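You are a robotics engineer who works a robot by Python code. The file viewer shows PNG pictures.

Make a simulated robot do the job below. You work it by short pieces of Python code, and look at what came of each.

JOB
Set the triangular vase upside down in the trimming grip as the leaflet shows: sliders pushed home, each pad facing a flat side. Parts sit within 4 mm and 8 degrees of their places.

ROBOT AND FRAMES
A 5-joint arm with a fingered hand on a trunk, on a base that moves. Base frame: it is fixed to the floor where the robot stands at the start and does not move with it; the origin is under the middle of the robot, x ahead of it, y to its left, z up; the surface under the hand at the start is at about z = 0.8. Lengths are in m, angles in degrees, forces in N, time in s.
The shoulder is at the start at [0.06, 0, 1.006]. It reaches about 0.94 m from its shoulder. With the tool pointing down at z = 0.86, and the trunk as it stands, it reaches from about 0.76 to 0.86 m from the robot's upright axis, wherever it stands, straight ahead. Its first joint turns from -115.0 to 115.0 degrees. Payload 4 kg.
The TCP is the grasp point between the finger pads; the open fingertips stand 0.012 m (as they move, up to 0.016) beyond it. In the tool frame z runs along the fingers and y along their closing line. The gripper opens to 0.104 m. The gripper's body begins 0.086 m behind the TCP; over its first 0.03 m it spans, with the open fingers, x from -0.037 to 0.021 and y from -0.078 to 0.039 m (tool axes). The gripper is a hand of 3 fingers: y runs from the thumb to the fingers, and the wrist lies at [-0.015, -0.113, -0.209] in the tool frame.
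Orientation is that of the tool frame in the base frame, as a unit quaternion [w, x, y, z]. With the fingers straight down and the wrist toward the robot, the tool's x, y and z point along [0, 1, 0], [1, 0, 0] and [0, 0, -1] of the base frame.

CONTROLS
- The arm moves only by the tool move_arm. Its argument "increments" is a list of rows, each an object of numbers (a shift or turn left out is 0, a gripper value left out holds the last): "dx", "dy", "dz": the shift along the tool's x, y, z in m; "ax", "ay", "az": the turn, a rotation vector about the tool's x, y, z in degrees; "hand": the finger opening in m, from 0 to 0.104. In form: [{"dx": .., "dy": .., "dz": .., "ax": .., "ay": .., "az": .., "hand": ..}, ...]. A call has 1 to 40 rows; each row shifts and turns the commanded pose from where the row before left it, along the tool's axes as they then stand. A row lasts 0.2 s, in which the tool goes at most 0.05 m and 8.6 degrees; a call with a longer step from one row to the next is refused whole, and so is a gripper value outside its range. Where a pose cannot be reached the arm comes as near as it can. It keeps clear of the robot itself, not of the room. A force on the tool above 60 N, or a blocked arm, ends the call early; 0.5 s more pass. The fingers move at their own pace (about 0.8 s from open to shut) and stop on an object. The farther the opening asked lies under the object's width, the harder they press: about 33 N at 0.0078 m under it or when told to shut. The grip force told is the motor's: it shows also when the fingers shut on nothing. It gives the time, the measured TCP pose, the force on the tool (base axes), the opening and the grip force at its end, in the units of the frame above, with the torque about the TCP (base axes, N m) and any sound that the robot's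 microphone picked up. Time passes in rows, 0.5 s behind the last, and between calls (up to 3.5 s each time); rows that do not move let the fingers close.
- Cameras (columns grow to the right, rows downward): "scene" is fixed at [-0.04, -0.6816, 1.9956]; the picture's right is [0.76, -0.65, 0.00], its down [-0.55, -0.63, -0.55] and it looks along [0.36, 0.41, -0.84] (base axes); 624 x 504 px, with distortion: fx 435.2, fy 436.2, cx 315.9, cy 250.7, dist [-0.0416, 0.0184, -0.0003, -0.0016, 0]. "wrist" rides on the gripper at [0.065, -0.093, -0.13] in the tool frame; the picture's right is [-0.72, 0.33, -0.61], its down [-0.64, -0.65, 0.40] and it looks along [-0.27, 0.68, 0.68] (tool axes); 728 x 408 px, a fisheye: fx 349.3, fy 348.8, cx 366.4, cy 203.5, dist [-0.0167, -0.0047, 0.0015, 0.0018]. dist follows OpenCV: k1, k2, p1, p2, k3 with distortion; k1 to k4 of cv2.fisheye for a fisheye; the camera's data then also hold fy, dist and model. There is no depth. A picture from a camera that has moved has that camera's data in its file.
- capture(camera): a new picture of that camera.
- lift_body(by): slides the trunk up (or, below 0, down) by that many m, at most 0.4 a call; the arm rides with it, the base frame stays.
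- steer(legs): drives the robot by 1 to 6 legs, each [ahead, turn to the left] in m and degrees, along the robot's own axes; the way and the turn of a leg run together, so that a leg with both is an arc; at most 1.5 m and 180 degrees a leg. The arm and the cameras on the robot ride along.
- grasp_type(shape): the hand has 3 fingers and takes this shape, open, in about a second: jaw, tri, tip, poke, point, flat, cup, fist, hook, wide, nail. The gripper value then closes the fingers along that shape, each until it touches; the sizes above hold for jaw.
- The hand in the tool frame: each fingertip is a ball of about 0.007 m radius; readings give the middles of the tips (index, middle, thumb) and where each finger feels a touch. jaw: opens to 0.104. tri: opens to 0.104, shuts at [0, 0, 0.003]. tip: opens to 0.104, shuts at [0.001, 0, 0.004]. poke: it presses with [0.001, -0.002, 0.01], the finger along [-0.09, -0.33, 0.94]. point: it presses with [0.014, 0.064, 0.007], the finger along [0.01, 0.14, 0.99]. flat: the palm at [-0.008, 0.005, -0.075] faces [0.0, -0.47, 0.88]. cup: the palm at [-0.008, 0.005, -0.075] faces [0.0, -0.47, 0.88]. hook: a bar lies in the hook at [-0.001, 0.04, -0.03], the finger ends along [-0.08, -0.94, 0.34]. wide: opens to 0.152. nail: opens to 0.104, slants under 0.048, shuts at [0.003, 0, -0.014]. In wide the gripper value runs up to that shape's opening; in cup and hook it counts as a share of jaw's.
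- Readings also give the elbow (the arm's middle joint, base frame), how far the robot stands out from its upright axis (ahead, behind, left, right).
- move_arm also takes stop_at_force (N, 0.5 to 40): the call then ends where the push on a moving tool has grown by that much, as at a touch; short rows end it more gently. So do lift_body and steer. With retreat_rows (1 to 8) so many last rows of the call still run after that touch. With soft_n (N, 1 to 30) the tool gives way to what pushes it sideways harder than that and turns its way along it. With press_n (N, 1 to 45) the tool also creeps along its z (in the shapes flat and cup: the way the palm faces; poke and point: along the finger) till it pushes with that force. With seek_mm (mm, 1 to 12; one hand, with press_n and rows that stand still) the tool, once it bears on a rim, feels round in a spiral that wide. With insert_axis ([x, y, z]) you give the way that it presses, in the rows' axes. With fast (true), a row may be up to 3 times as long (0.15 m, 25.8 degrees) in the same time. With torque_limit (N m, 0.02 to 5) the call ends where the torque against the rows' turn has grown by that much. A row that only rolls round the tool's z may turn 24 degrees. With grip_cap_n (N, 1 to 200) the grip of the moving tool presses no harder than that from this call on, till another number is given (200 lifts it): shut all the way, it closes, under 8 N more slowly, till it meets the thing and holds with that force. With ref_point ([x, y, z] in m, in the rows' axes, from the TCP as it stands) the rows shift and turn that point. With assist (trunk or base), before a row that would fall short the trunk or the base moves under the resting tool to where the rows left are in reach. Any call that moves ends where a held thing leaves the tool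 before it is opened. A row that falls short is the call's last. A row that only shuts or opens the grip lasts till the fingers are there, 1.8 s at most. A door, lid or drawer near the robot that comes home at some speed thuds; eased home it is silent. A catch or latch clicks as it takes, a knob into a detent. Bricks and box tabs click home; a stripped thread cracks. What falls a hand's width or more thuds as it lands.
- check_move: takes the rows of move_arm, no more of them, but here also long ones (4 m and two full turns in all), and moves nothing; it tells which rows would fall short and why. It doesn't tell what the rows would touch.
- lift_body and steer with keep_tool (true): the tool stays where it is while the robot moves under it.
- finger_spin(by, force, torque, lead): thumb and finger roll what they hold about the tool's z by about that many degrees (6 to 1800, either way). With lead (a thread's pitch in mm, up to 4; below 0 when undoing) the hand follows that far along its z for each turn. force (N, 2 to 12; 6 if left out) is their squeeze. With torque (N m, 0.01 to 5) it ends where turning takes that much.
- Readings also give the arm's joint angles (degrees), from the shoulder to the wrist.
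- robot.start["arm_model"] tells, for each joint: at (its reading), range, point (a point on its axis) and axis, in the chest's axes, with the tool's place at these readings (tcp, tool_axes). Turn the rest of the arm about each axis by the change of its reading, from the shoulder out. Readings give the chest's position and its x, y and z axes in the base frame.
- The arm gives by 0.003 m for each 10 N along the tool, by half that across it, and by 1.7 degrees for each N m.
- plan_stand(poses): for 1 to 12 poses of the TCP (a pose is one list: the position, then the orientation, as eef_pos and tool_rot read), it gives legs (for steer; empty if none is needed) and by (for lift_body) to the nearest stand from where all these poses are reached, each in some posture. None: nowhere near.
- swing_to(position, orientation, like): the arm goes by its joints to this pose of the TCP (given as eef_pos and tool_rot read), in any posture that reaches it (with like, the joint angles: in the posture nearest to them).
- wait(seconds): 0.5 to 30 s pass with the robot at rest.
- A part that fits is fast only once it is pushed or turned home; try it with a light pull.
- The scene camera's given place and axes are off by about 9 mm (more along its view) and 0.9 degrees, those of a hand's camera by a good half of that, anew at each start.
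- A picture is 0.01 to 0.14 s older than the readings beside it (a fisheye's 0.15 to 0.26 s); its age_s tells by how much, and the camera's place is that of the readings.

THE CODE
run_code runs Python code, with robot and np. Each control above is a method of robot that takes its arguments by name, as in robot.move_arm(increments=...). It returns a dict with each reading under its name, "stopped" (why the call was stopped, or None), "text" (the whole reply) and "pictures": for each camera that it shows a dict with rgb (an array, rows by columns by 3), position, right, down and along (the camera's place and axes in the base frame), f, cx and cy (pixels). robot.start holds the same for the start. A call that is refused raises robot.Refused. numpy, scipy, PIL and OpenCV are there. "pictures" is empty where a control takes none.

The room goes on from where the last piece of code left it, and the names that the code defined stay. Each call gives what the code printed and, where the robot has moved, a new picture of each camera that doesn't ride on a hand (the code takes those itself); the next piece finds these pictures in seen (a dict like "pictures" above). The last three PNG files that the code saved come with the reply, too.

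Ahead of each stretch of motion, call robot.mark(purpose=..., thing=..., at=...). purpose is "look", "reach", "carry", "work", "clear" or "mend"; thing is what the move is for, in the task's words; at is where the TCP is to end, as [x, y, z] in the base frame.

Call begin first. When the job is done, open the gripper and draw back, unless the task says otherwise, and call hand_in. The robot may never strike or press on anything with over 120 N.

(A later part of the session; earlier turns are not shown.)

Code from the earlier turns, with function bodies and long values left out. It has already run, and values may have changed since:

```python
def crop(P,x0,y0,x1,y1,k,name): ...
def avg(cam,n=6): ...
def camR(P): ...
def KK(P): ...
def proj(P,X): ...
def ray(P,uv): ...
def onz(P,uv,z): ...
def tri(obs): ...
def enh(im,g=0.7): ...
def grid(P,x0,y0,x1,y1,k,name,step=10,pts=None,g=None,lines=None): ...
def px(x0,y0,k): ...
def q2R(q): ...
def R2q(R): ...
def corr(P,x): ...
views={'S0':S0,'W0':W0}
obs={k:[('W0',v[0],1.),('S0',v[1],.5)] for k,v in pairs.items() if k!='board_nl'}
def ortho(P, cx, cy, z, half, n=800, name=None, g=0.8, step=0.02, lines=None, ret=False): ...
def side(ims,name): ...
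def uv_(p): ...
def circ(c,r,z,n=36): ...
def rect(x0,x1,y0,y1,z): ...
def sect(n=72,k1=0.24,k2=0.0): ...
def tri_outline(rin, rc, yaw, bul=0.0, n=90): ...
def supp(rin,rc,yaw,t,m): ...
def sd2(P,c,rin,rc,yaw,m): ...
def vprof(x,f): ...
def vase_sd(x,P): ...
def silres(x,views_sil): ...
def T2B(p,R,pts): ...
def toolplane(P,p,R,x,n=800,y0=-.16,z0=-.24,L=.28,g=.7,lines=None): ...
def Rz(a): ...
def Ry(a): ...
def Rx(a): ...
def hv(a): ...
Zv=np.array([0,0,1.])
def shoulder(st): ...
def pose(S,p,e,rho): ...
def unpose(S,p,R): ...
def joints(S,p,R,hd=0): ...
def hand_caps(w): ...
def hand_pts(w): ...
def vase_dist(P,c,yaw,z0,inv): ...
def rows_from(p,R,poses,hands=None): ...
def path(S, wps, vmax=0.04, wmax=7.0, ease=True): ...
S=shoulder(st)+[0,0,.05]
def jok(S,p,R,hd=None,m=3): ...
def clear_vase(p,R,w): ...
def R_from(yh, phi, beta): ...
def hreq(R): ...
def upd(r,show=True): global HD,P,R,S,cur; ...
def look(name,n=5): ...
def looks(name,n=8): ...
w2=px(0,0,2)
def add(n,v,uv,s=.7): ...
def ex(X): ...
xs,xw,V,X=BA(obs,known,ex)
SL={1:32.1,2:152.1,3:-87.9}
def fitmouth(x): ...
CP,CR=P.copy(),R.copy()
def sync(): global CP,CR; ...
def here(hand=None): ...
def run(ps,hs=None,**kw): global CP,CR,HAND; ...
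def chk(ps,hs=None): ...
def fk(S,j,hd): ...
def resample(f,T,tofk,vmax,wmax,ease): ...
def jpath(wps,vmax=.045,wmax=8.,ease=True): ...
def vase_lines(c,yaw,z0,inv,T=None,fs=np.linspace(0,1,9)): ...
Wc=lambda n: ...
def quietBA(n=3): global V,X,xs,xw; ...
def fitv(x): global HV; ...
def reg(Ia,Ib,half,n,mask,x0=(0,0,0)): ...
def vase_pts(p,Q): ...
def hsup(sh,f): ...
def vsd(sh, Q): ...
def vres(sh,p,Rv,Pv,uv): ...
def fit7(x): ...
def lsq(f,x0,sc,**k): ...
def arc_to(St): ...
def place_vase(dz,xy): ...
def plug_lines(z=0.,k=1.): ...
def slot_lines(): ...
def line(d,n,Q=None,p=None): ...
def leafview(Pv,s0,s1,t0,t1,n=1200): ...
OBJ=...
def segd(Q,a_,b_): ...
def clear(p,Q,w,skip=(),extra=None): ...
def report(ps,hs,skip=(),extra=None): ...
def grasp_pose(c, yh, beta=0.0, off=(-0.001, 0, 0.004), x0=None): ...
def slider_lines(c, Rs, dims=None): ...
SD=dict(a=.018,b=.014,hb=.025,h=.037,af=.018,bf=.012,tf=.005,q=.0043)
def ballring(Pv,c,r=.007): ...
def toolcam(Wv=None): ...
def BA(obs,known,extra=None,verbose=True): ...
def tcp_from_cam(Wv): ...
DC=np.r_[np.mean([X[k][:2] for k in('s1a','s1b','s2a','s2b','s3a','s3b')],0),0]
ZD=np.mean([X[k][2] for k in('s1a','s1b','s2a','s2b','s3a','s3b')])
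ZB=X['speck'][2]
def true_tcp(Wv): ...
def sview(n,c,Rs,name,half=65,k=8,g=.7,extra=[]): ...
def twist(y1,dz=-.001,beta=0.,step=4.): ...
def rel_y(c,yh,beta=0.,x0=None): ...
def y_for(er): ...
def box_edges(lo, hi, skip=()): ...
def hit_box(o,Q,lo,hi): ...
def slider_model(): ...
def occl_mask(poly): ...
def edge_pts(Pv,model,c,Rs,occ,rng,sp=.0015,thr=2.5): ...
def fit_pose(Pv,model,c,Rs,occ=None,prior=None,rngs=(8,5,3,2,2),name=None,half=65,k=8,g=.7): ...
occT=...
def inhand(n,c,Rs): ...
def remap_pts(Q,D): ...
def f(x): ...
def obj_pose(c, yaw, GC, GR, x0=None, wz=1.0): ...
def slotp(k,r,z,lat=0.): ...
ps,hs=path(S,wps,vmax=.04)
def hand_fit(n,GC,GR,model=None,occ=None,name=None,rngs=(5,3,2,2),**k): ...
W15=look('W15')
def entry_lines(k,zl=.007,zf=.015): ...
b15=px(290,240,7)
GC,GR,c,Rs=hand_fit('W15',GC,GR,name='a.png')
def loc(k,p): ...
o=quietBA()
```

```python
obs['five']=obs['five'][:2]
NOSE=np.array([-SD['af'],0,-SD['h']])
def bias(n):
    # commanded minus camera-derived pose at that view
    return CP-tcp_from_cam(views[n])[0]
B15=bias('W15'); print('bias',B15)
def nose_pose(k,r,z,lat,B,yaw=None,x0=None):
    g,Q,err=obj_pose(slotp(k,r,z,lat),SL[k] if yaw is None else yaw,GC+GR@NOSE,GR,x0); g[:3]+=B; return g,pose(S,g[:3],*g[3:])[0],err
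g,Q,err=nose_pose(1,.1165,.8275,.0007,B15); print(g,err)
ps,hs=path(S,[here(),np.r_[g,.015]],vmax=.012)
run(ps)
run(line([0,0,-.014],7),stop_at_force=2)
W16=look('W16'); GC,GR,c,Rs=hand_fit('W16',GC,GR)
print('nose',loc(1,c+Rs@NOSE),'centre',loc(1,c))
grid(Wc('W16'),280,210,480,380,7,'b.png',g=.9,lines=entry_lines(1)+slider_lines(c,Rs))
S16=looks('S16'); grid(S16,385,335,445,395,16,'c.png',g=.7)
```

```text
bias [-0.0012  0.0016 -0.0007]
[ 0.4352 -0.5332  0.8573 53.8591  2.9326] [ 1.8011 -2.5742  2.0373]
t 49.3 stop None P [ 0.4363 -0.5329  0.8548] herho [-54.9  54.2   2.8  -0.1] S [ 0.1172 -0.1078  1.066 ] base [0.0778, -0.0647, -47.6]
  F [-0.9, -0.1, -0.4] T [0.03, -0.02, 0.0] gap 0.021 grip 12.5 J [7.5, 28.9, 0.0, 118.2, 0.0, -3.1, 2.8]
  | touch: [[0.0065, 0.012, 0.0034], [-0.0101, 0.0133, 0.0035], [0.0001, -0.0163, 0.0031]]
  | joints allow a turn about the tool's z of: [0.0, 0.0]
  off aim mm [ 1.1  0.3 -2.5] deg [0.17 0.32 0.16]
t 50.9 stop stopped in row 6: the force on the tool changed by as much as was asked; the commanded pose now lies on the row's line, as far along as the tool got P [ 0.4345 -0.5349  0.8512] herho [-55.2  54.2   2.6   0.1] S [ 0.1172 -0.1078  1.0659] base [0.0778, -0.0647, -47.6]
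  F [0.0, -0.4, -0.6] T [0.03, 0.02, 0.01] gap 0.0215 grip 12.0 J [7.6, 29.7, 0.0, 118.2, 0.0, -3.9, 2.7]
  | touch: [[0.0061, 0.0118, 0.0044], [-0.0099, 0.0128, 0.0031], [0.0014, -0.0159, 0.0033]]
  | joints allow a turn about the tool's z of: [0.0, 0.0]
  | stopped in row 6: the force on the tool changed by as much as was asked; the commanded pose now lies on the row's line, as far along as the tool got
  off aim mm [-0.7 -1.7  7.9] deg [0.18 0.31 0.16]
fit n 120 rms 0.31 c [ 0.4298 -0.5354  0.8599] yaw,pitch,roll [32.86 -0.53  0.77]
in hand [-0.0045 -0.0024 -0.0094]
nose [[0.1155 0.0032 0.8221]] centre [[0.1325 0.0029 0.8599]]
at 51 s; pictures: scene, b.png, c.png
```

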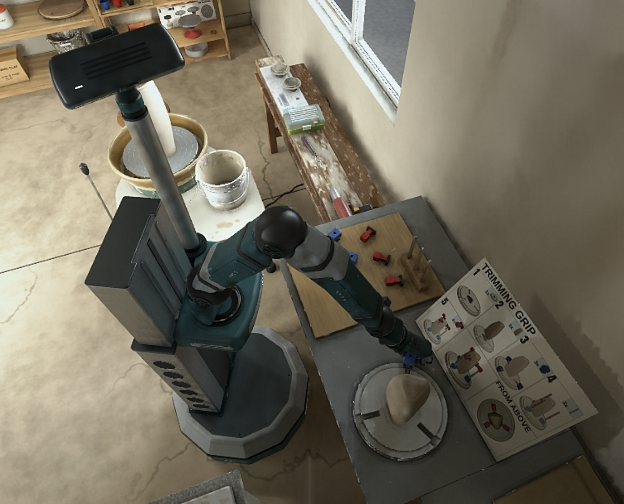

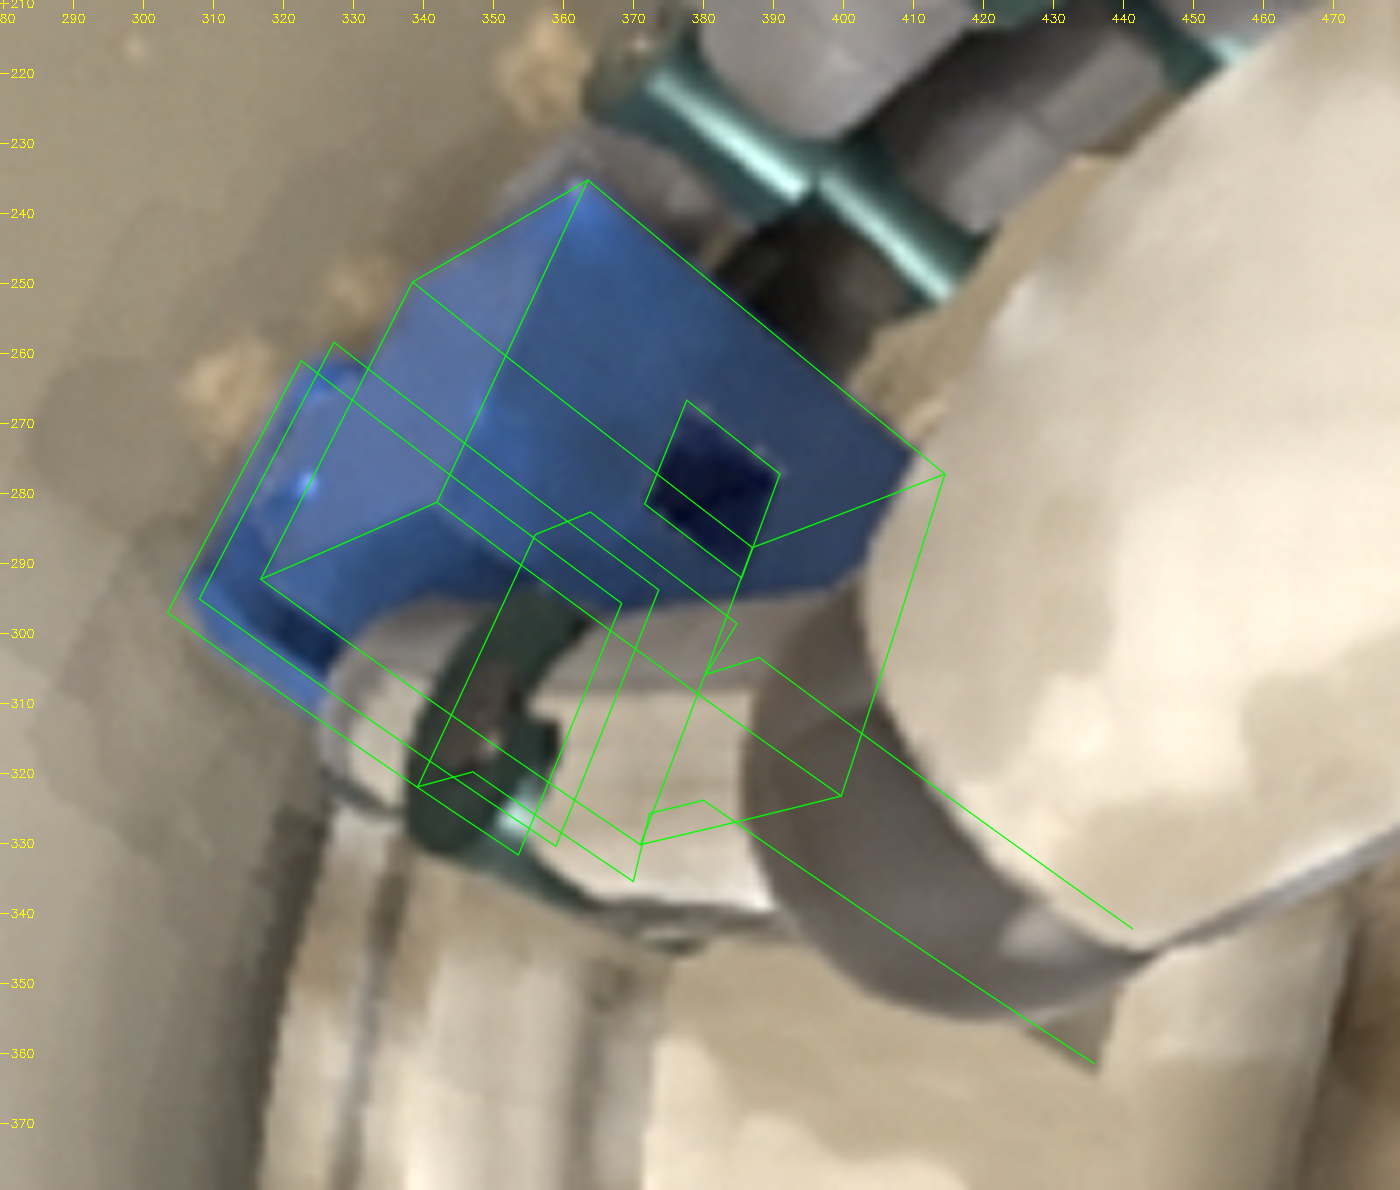

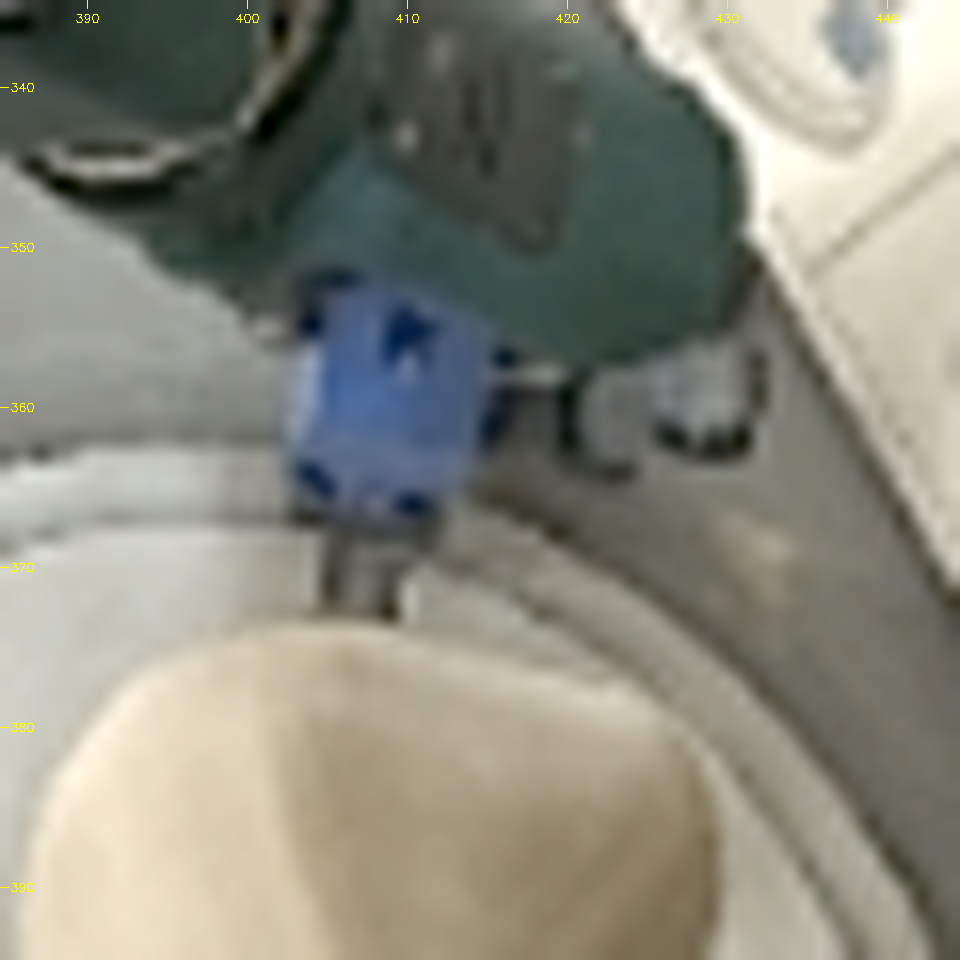

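```python
def sd_(k,dr=0,dl=0,dz=0): return dr*hv(SL[k])+dl*hv(SL[k]+90)+dz*Zv
p1=CP+sd_(1,.0015,-.0027,.0008)
run(line(p1-CP,1)+line([0,0,-.009],5,p=p1),stop_at_force=2)
W17=look('W17'); GC,GR,c,Rs=hand_fit('W17',GC,GR)
print('nose',loc(1,c+Rs@NOSE),'centre',loc(1,c),'tcp',true_tcp(W17)[0])
grid(Wc('W17'),280,210,480,380,7,'b.png',g=.9,lines=entry_lines(1)+slider_lines(c,Rs)[:1])
S17=looks('S17'); grid(S17,385,335,445,395,16,'c.png',g=.7)
```

```text
t 52.9 stop stopped in row 6: the force on the tool changed by as much as was asked; the commanded pose now lies on the row's line, as far along as the tool got P [ 0.4378 -0.5352  0.8445] herho [-54.9  54.2   2.8  -0.1] S [ 0.1173 -0.1078  1.0659] base [0.0778, -0.0647, -47.6]
  F [-0.3, -0.6, -0.3] T [-0.03, -0.01, 0.02] gap 0.0219 grip 11.9 J [7.5, 31.0, 0.0, 117.5, 0.0, -4.5, 2.8]
  | touch: [[0.0056, 0.0121, 0.0034], [-0.0108, 0.0124, 0.0029], [0.0013, -0.0163, 0.0033]]
  | joints allow a turn about the tool's z of: [0.0, 0.0]
  | stopped in row 6: the force on the tool changed by as much as was asked; the commanded pose now lies on the row's line, as far along as the tool got
  off aim mm [0.6 1.2 1.5] deg [ 0.03 -0.04 -0.14]
fit n 122 rms 0.24 c [ 0.4323 -0.5358  0.8529] yaw,pitch,roll [32.43 -0.48  0.38]
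in hand [-0.0046 -0.0026 -0.0093]
nose [[0.1173 0.0014 0.8151]] centre [[0.1344 0.0013 0.8529]] tcp [ 0.4377 -0.5352  0.8437]
at 53 s; pictures: scene, b.png, c.png
```

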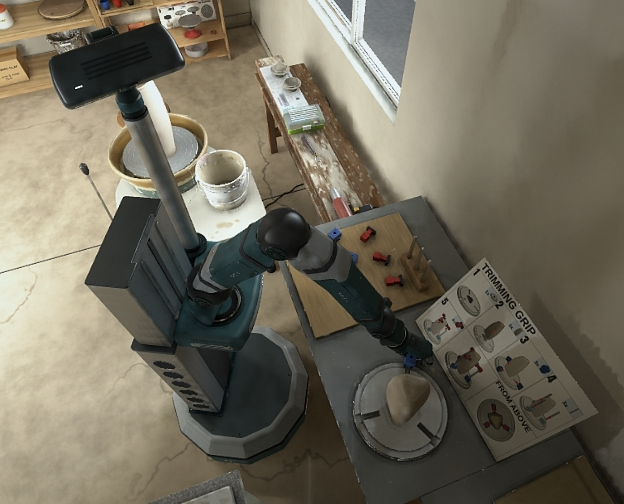

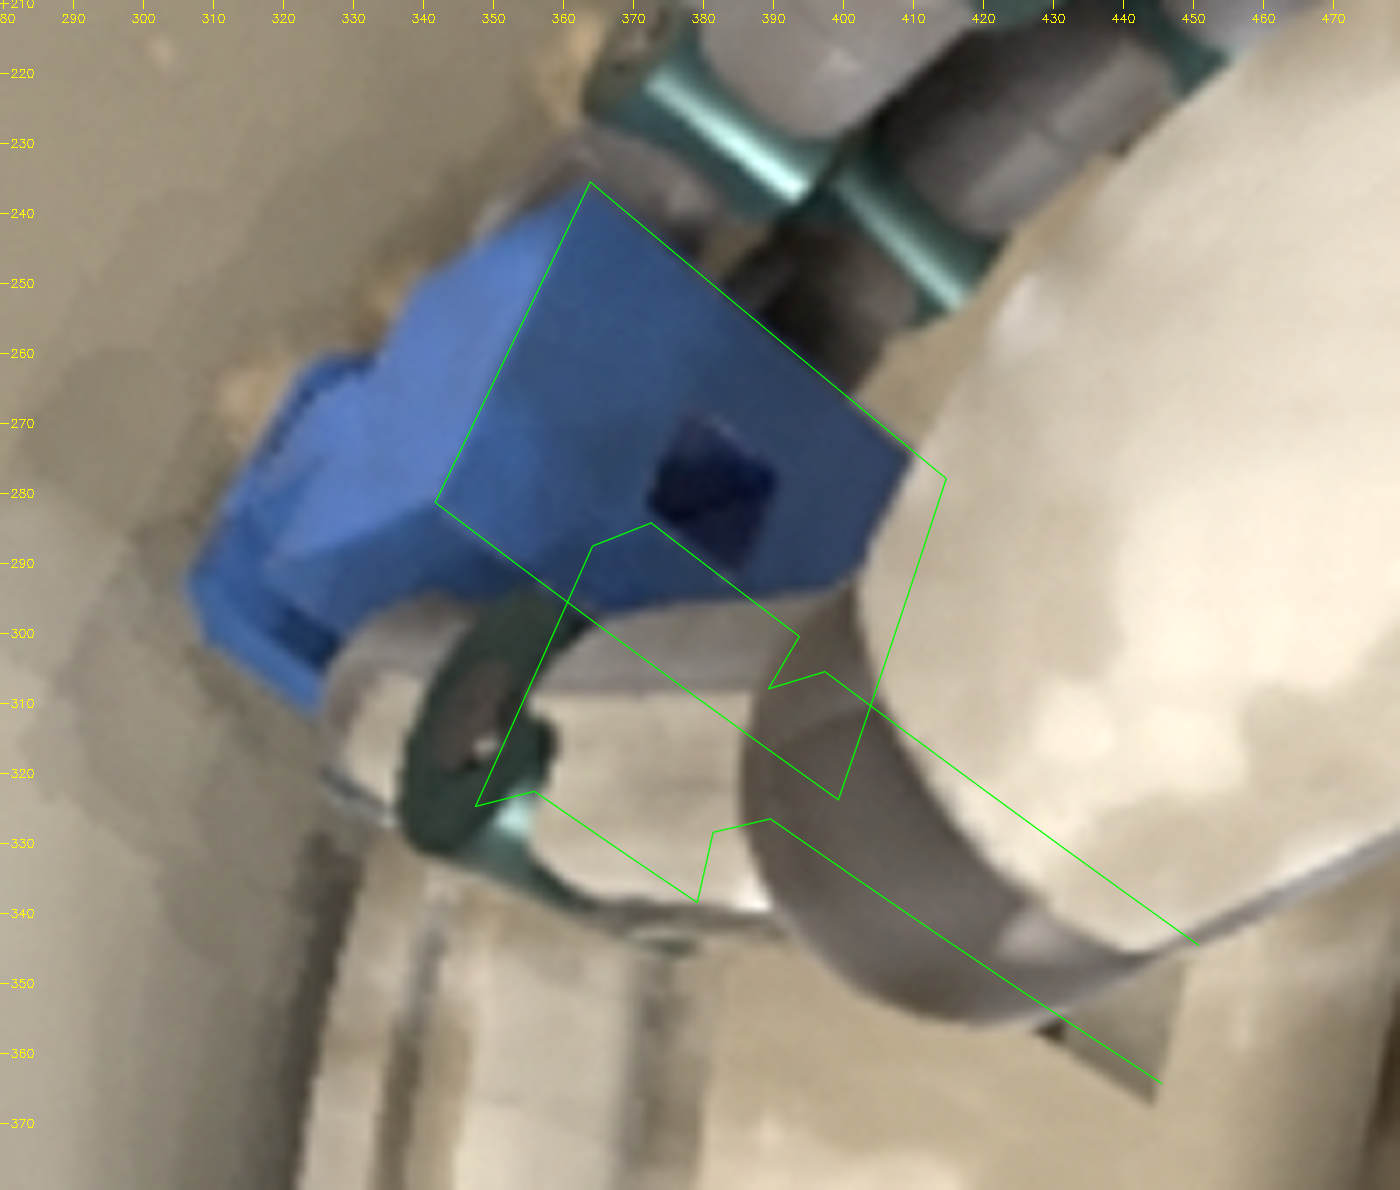

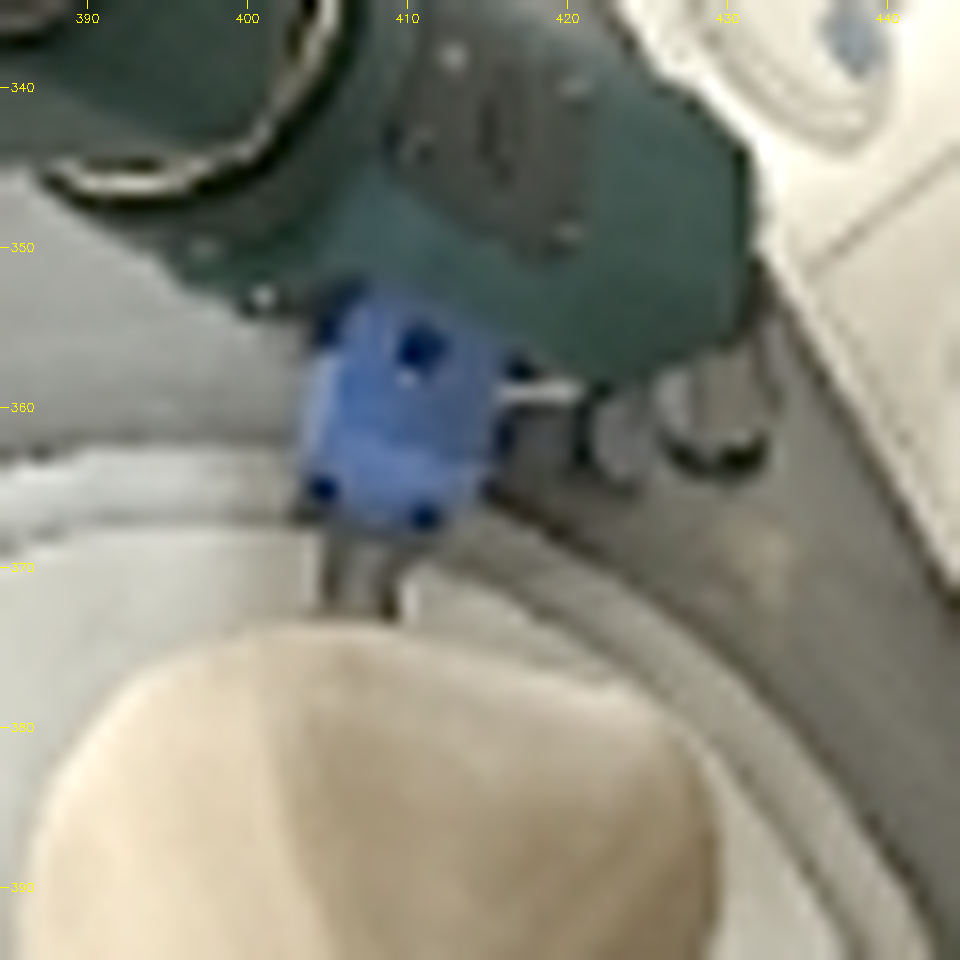

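```python
FOOT=np.array([0,0,-SD['h']])
def slide(k,dist,step=.005,dz=.0003,dl=0.):
    G=GC+GR@FOOT; c0=CP+CR@G; out=[]; n=int(np.ceil(dist/step)); x=None
    for i in range(1,n+1):
        g,Q,err=obj_pose(c0+sd_(k,-dist*i/n,dl*min(1,i/3),dz),SL[k],G,GR,x); x=g[3:]; out.append((g[:3],Q))
    return out
ps=slide(1,.063); print([clear(q,Q,.028) for q,Q in ps])
robot.mark(purpose='work',thing='slider',at=[float(v) for v in ps[-1][0]])
run(ps,stop_at_force=7)
W18=look('W18'); GC,GR,c,Rs=hand_fit('W18',GC,GR)
print('nose',loc(1,c+Rs@NOSE),'centre',loc(1,c),'tcp',true_tcp(W18)[0])
grid(Wc('W18'),230,180,480,400,5,'b.png',g=.9,lines=entry_lines(1)+slider_lines(c,Rs)[:1])
S18=looks('S18'); grid(S18,375,335,445,405,14,'c.png',g=.7)
```

```text
[('floor', 8), ('floor', 8), ('floor', 8), ('floor', 2), ('floor', 2), ('floor', 2), ('floor', 2), ('floor', 2), ('floor', 2), ('floor', 2), ('floor', 2), ('floor', 1), ('floor', 1)]
t 55.9 stop None P [ 0.3888 -0.5665  0.8447] herho [-60.9  53.6  -2.5  -0. ] S [ 0.1179 -0.1077  1.066 ] base [0.0778, -0.0647, -47.6]
  F [5.7, 1.2, 0.5] T [-0.01, -0.07, 0.05] gap 0.022 grip 11.9 J [13.5, 30.6, 0.0, 118.2, 0.0, -5.3, -2.6]
  | touch: [[0.006, 0.0133, 0.0039], [-0.0122, 0.0136, 0.0035], [-0.0001, -0.0147, 0.0025]]
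  | joints allow a turn about the tool's z of: [0.0, 0.0]
  off aim mm [3.2 1.4 0.2] deg [-0.15 -0.06  0.32]
fit n 118 rms 0.39 c [ 0.3816 -0.5666  0.8525] yaw,pitch,roll [32.35  0.75 -1.09]
in hand [-0.0062 -0.001  -0.0078]
nose [[0.0572 0.0013 0.8151]] centre [[0.0751 0.0021 0.8525]] tcp [ 0.3873 -0.5643  0.8446]
at 56 s; pictures: scene, b.png, c.png
```

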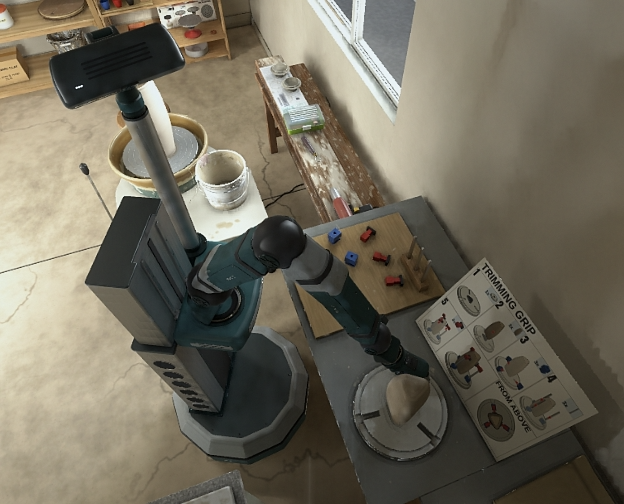

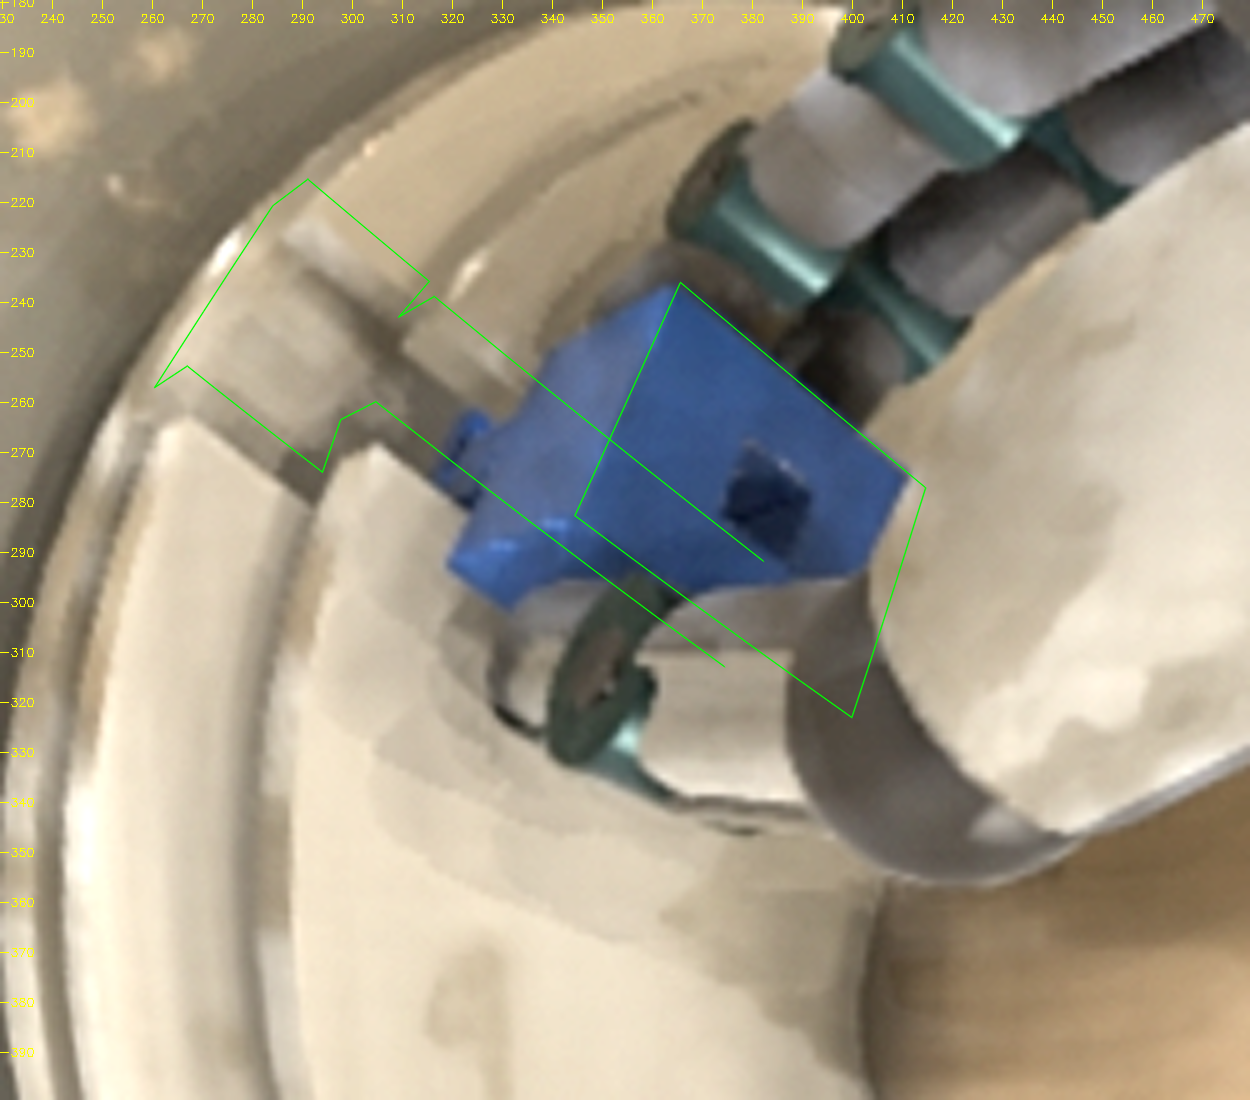

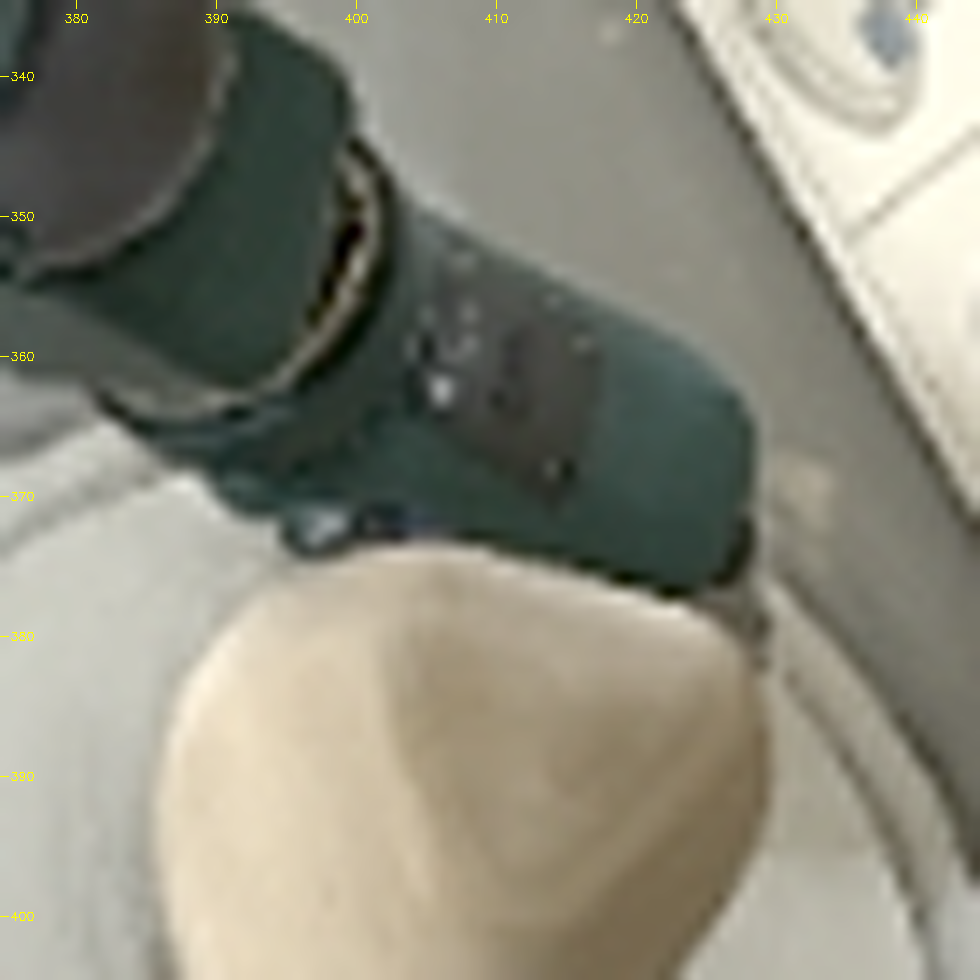

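```python
b18=px(230,180,5)
print('corner',loc(1,onz(Wc('W18'),[b18(377,443),b18(440,492),b18(440,312),b18(510,368)],ZD)))
G=GC+GR@FOOT
run(line(sd_(1,-.003),3),stop_at_force=6)
W19=look('W19'); GC,GR,c,Rs=hand_fit('W19',GC,GR)
print('nose',loc(1,c+Rs@NOSE),'centre',loc(1,c),'tcp',true_tcp(W19)[0])
grid(Wc('W19'),230,180,480,400,5,'b.png',g=.9,lines=entry_lines(1)+slider_lines(c,Rs)[:1])
```

```text
corner [[ 0.1048  0.0106  0.8315]
 [ 0.0968  0.0106  0.8315]
 [ 0.1056 -0.006   0.8315]
 [ 0.0961 -0.0061  0.8315]]
t 57.4 stop stopped in row 3: the force on the tool changed by as much as was asked; the commanded pose now lies on the row's line, as far along as the tool got P [ 0.3886 -0.567   0.8441] herho [-60.9  53.6  -2.2  -0.1] S [ 0.1176 -0.1075  1.0659] base [0.0777, -0.0646, -47.6]
  F [4.2, 4.0, 0.9] T [0.0, -0.05, 0.01] gap 0.0222 grip 11.7 J [13.5, 30.7, 0.0, 118.1, 0.0, -5.2, -2.3]
  | touch: [[0.0059, 0.0116, 0.0037], [-0.012, 0.0136, 0.0027], [0.001, -0.0159, 0.0027]]
  | joints allow a turn about the tool's z of: [0.0, 0.0]
  | stopped in row 3: the force on the tool changed by as much as was asked; the commanded pose now lies on the row's line, as far along as the tool got
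  off aim mm [ 5.5  2.5 -0.4] deg [-0.1  -0.2   0.39]
fit n 122 rms 0.29 c [ 0.384  -0.5668  0.8527] yaw,pitch,roll [31.72 -1.79  0.32]
in hand [-0.0044 -0.0019 -0.0086]
nose [[0.0608 0.001  0.8145]] centre [[0.077  0.0007 0.8527]] tcp [ 0.3885 -0.5662  0.844 ]
at 57 s; pictures: scene, b.png
```

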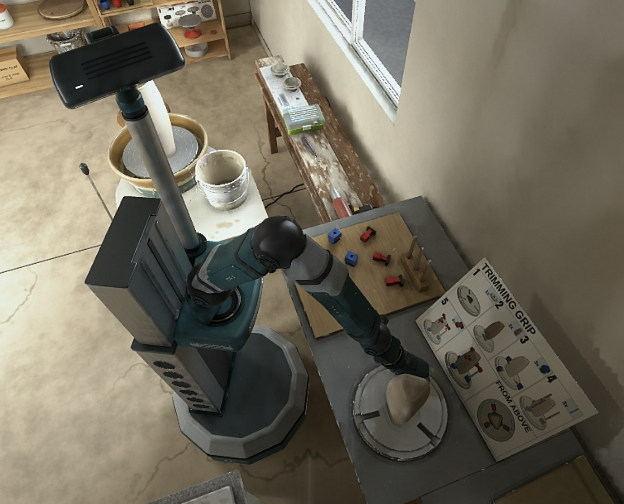

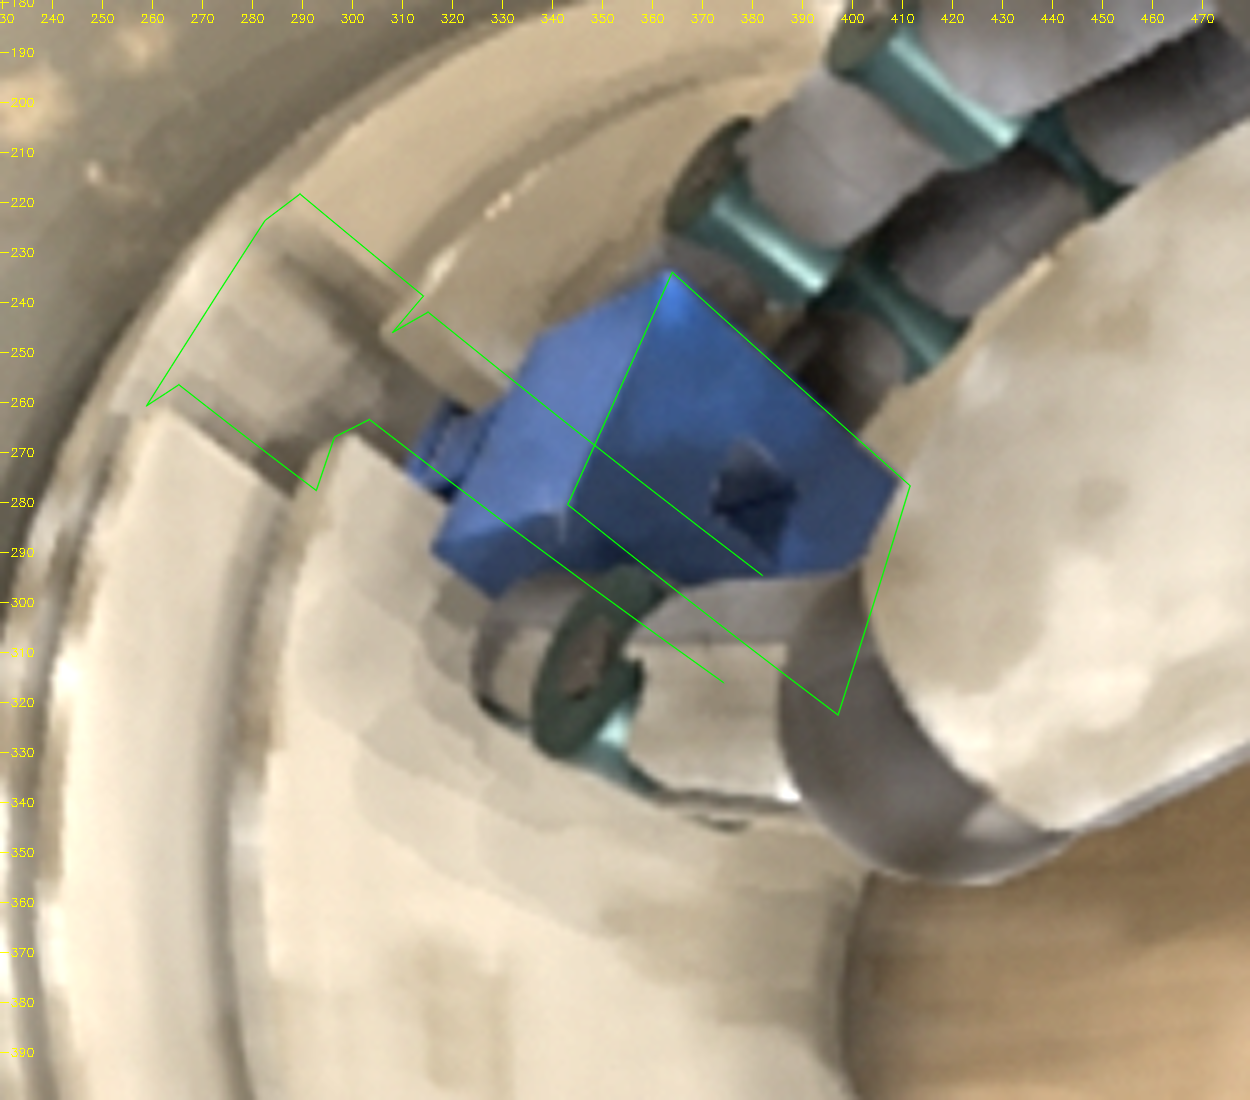

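```python
W19b=look('W19b'); print(W19b['position']-W19['position'],np.abs(W19b['rgb'].astype(float)-W19['rgb']).mean(),W19b['age_s'])
run(line(sd_(1,.005),5),stop_at_force=8.5)
```

```text
[0. 0. 0.] 2.737456681390505 0.196
t 58.8 stop None P [ 0.39   -0.5645  0.8434] herho [-60.6  53.2  -2.3  -0. ] S [ 0.1169 -0.1079  1.066 ] base [0.0778, -0.0647, -47.6]
  F [-1.1, -3.4, 4.9] T [-0.04, -0.02, -0.08] gap 0.0223 grip 12.3 J [13.1, 30.8, 0.0, 118.4, 0.0, -5.9, -2.3]
  | touch: [[0.006, 0.0112, 0.0042], [-0.0113, 0.0132, 0.0026], [-0.0013, -0.0152, 0.0033]]
  | joints allow a turn about the tool's z of: [0.0, 0.0]
  off aim mm [-2.8 -0.2 -0.7] deg [-0.32 -0.16 -0.18]
at 59 s; pictures: scene
```

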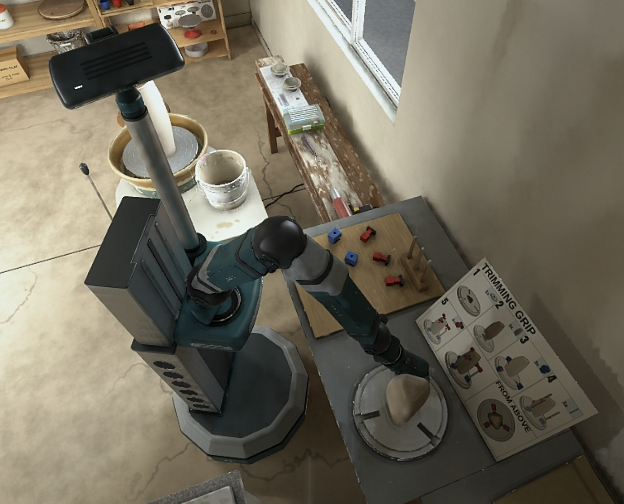

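```python
W20=look('W20'); GC,GR,c,Rs=hand_fit('W20',GC,GR)
print('nose',loc(1,c+Rs@NOSE),'centre',loc(1,c),'tcp',true_tcp(W20)[0])
grid(Wc('W19b'),230,180,480,400,5,'a.png',g=.9,lines=entry_lines(1))
grid(Wc('W20'),230,180,480,400,5,'b.png',g=.9,lines=entry_lines(1)+slider_lines(c,Rs)[:1])
```

```text
fit n 120 rms 0.34 c [ 0.3842 -0.5671  0.8518] yaw,pitch,roll [35.02 -0.33 -1.53]
in hand [-0.0062 -0.0006 -0.0078]
nose [[ 0.0599 -0.0016  0.8141]] centre [[0.077  0.0003 0.8518]] tcp [ 0.3896 -0.5645  0.8439]
at 59 s; pictures: a.png, b.png
```

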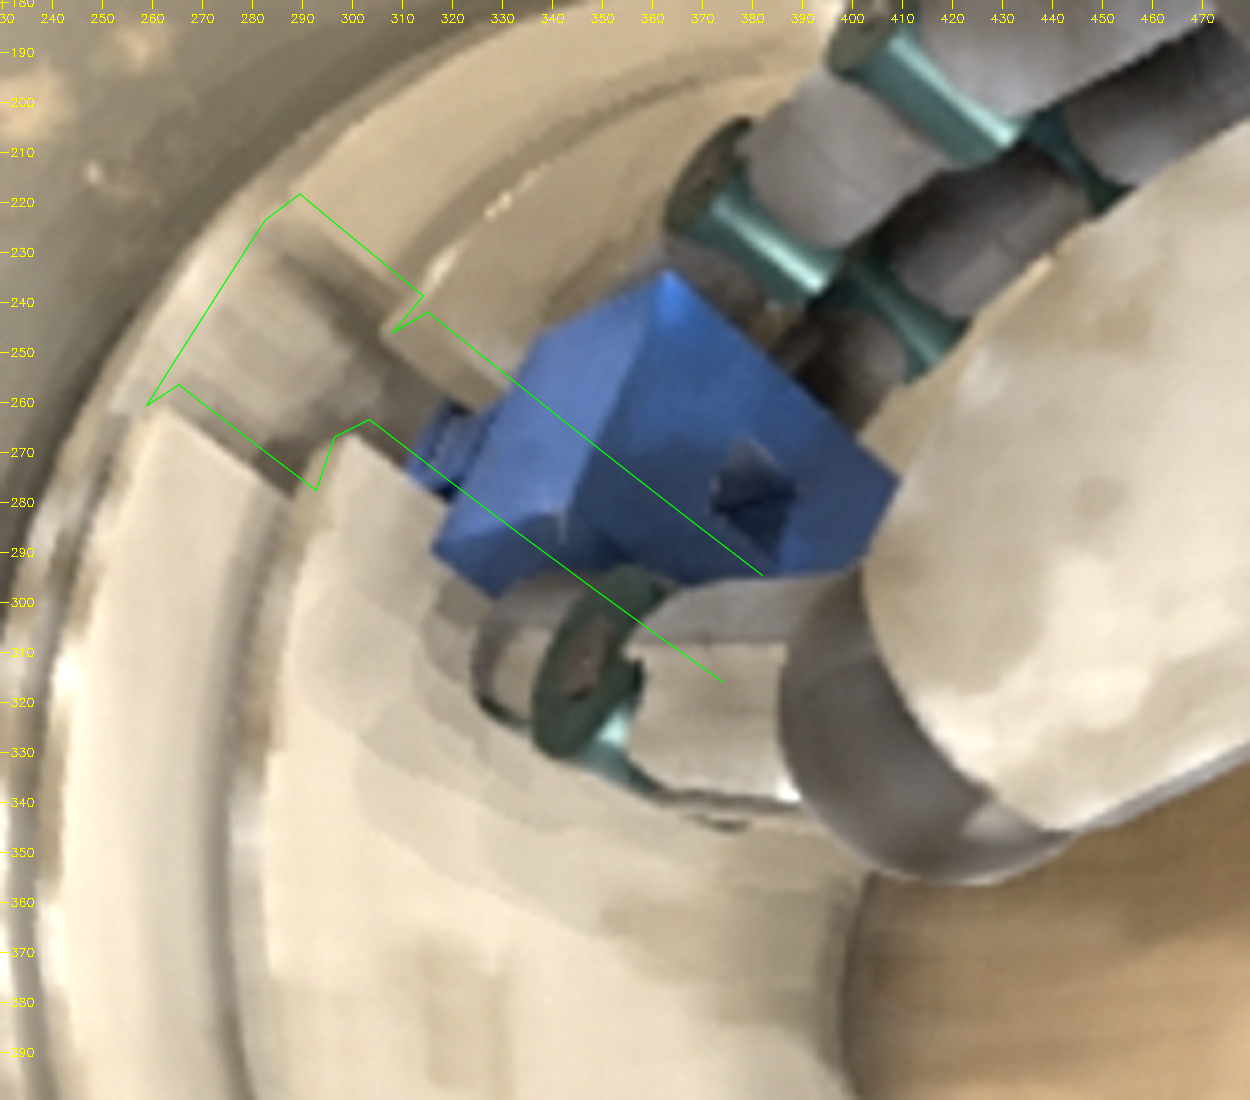

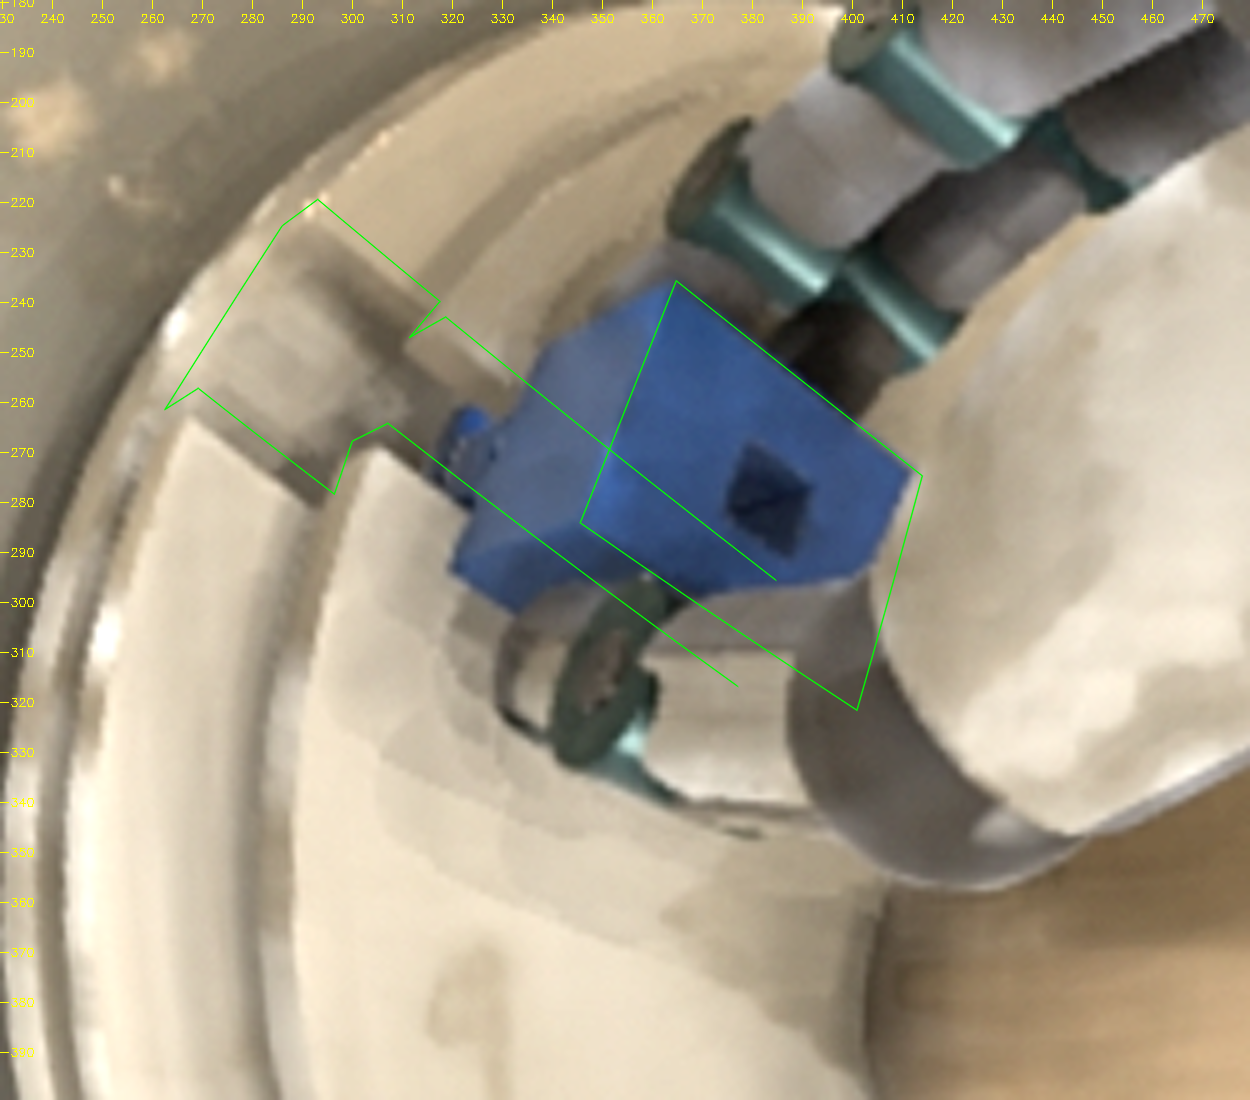

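```python
def rest(ps,hs=None,n=1):
    return (ps+[ps[-1]]*n, None if hs is None else hs+[hs[-1]]*n)
robot.mark(purpose='clear',thing='slider',at=[float(v) for v in CP+sd_(1,.02,0,.06)])
ps=line(sd_(1,-.003,0,.001),1); run(ps+[ps[-1]],[None,.046])
OBJ['S1']=(slotp(1,.0765,.835),slotp(1,.0765,.84),.02)
cB=np.r_[X['B_hole'][:2],ZB+SD['h']]; yB=-68.
gB,QB=grasp_pose(cB-[0,0,.008],yB+90,off=np.array([0,-.001,.004])); print(gB)
preB=gB.copy(); preB[:3]+=-.035*QB[:,2]+[0,0,.008]
w0=here()
wps=[w0,np.r_[CP+sd_(1,.012,0,.035),w0[3:]],np.r_[.46,-.42,.93,50,-15,.05],np.r_[.52,-.20,.915,preB[3:],.052],np.r_[preB,.052]]
ps,hs=path(S,wps,vmax=.04)
if report(ps,hs,skip=('S1',)):
    robot.mark(purpose='reach',thing='slider',at=[float(v) for v in gB[:3]])
    run(*rest(ps,hs)); W21=look('W21')
    cB,RB=fit_pose(Wc('W21'),slider_model(),cB,Rz(yB),None,name='a.png',prior=lambda c,R:np.r_[(c[2]-ZB-SD['h'])/1e-3,R[:2,2]/.005])
    crop(enh(W21['rgb']),0,0,728,408,2,'b.png'); print(bias('W21'))
```

```text
t 60.2 stop None P [ 0.3869 -0.5647  0.8437] herho [-60.9  53.2  -2.2  -0. ] S [ 0.1172 -0.1079  1.0659] base [0.0777, -0.0647, -47.6]
  F [0.6, -0.4, -0.1] T [-0.01, 0.02, -0.01] gap 0.0465 grip 0.0 J [13.4, 30.7, 0.0, 118.5, 0.0, -5.9, -2.1]
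  | joints allow a turn about the tool's z of: [0.0, 0.0]
  off aim mm [-3.4  1.2 -1.4] deg [-0.35 -0.12 -0.23]
[  0.5422  -0.1867   0.844   45.3967 -40.1641]
17 [('vase', 13), ('vase', 29), ('vase', 60), ('floor', 94), ('floor', 103), ('floor', 107), ('floor', 108), ('floor', 108), ('P3', 107), ('P3', 97), ('P3', 95), ('B', 96), ('B', 75), ('B', 58), ('B', 47), ('B', 35), ('B', 31)]
J min [-40.   4. 118. -22. -40.] max [ 13.  29. 146.   1.  -2.]
every row is in reach
t 64.6 stop None P [ 0.538  -0.1728  0.8788] herho [ -7.3  45.3 -40.1   0.1] S [ 0.1173 -0.1077  1.0659] base [0.0778, -0.0647, -47.6]
  F [0.4, -0.2, -1.5] T [-0.03, -0.02, 0.0] gap 0.0508 grip 0.1 J [-40.3, 13.8, 0.0, 143.9, 0.0, -22.3, -39.9]
  | joints allow a turn about the tool's z of: [0.0, 0.0]
  off aim mm [ 1.7 -0.8 -4.4] deg [ 0.12 -0.09 -0.14]
fit n 194 rms 0.28 c [ 0.5422 -0.1892  0.8476] yaw,pitch,roll [-68.56  -0.07  -0.06]
[-0.0009 -0.0005 -0.0001]
at 65 s; pictures: scene, a.png, b.png
```

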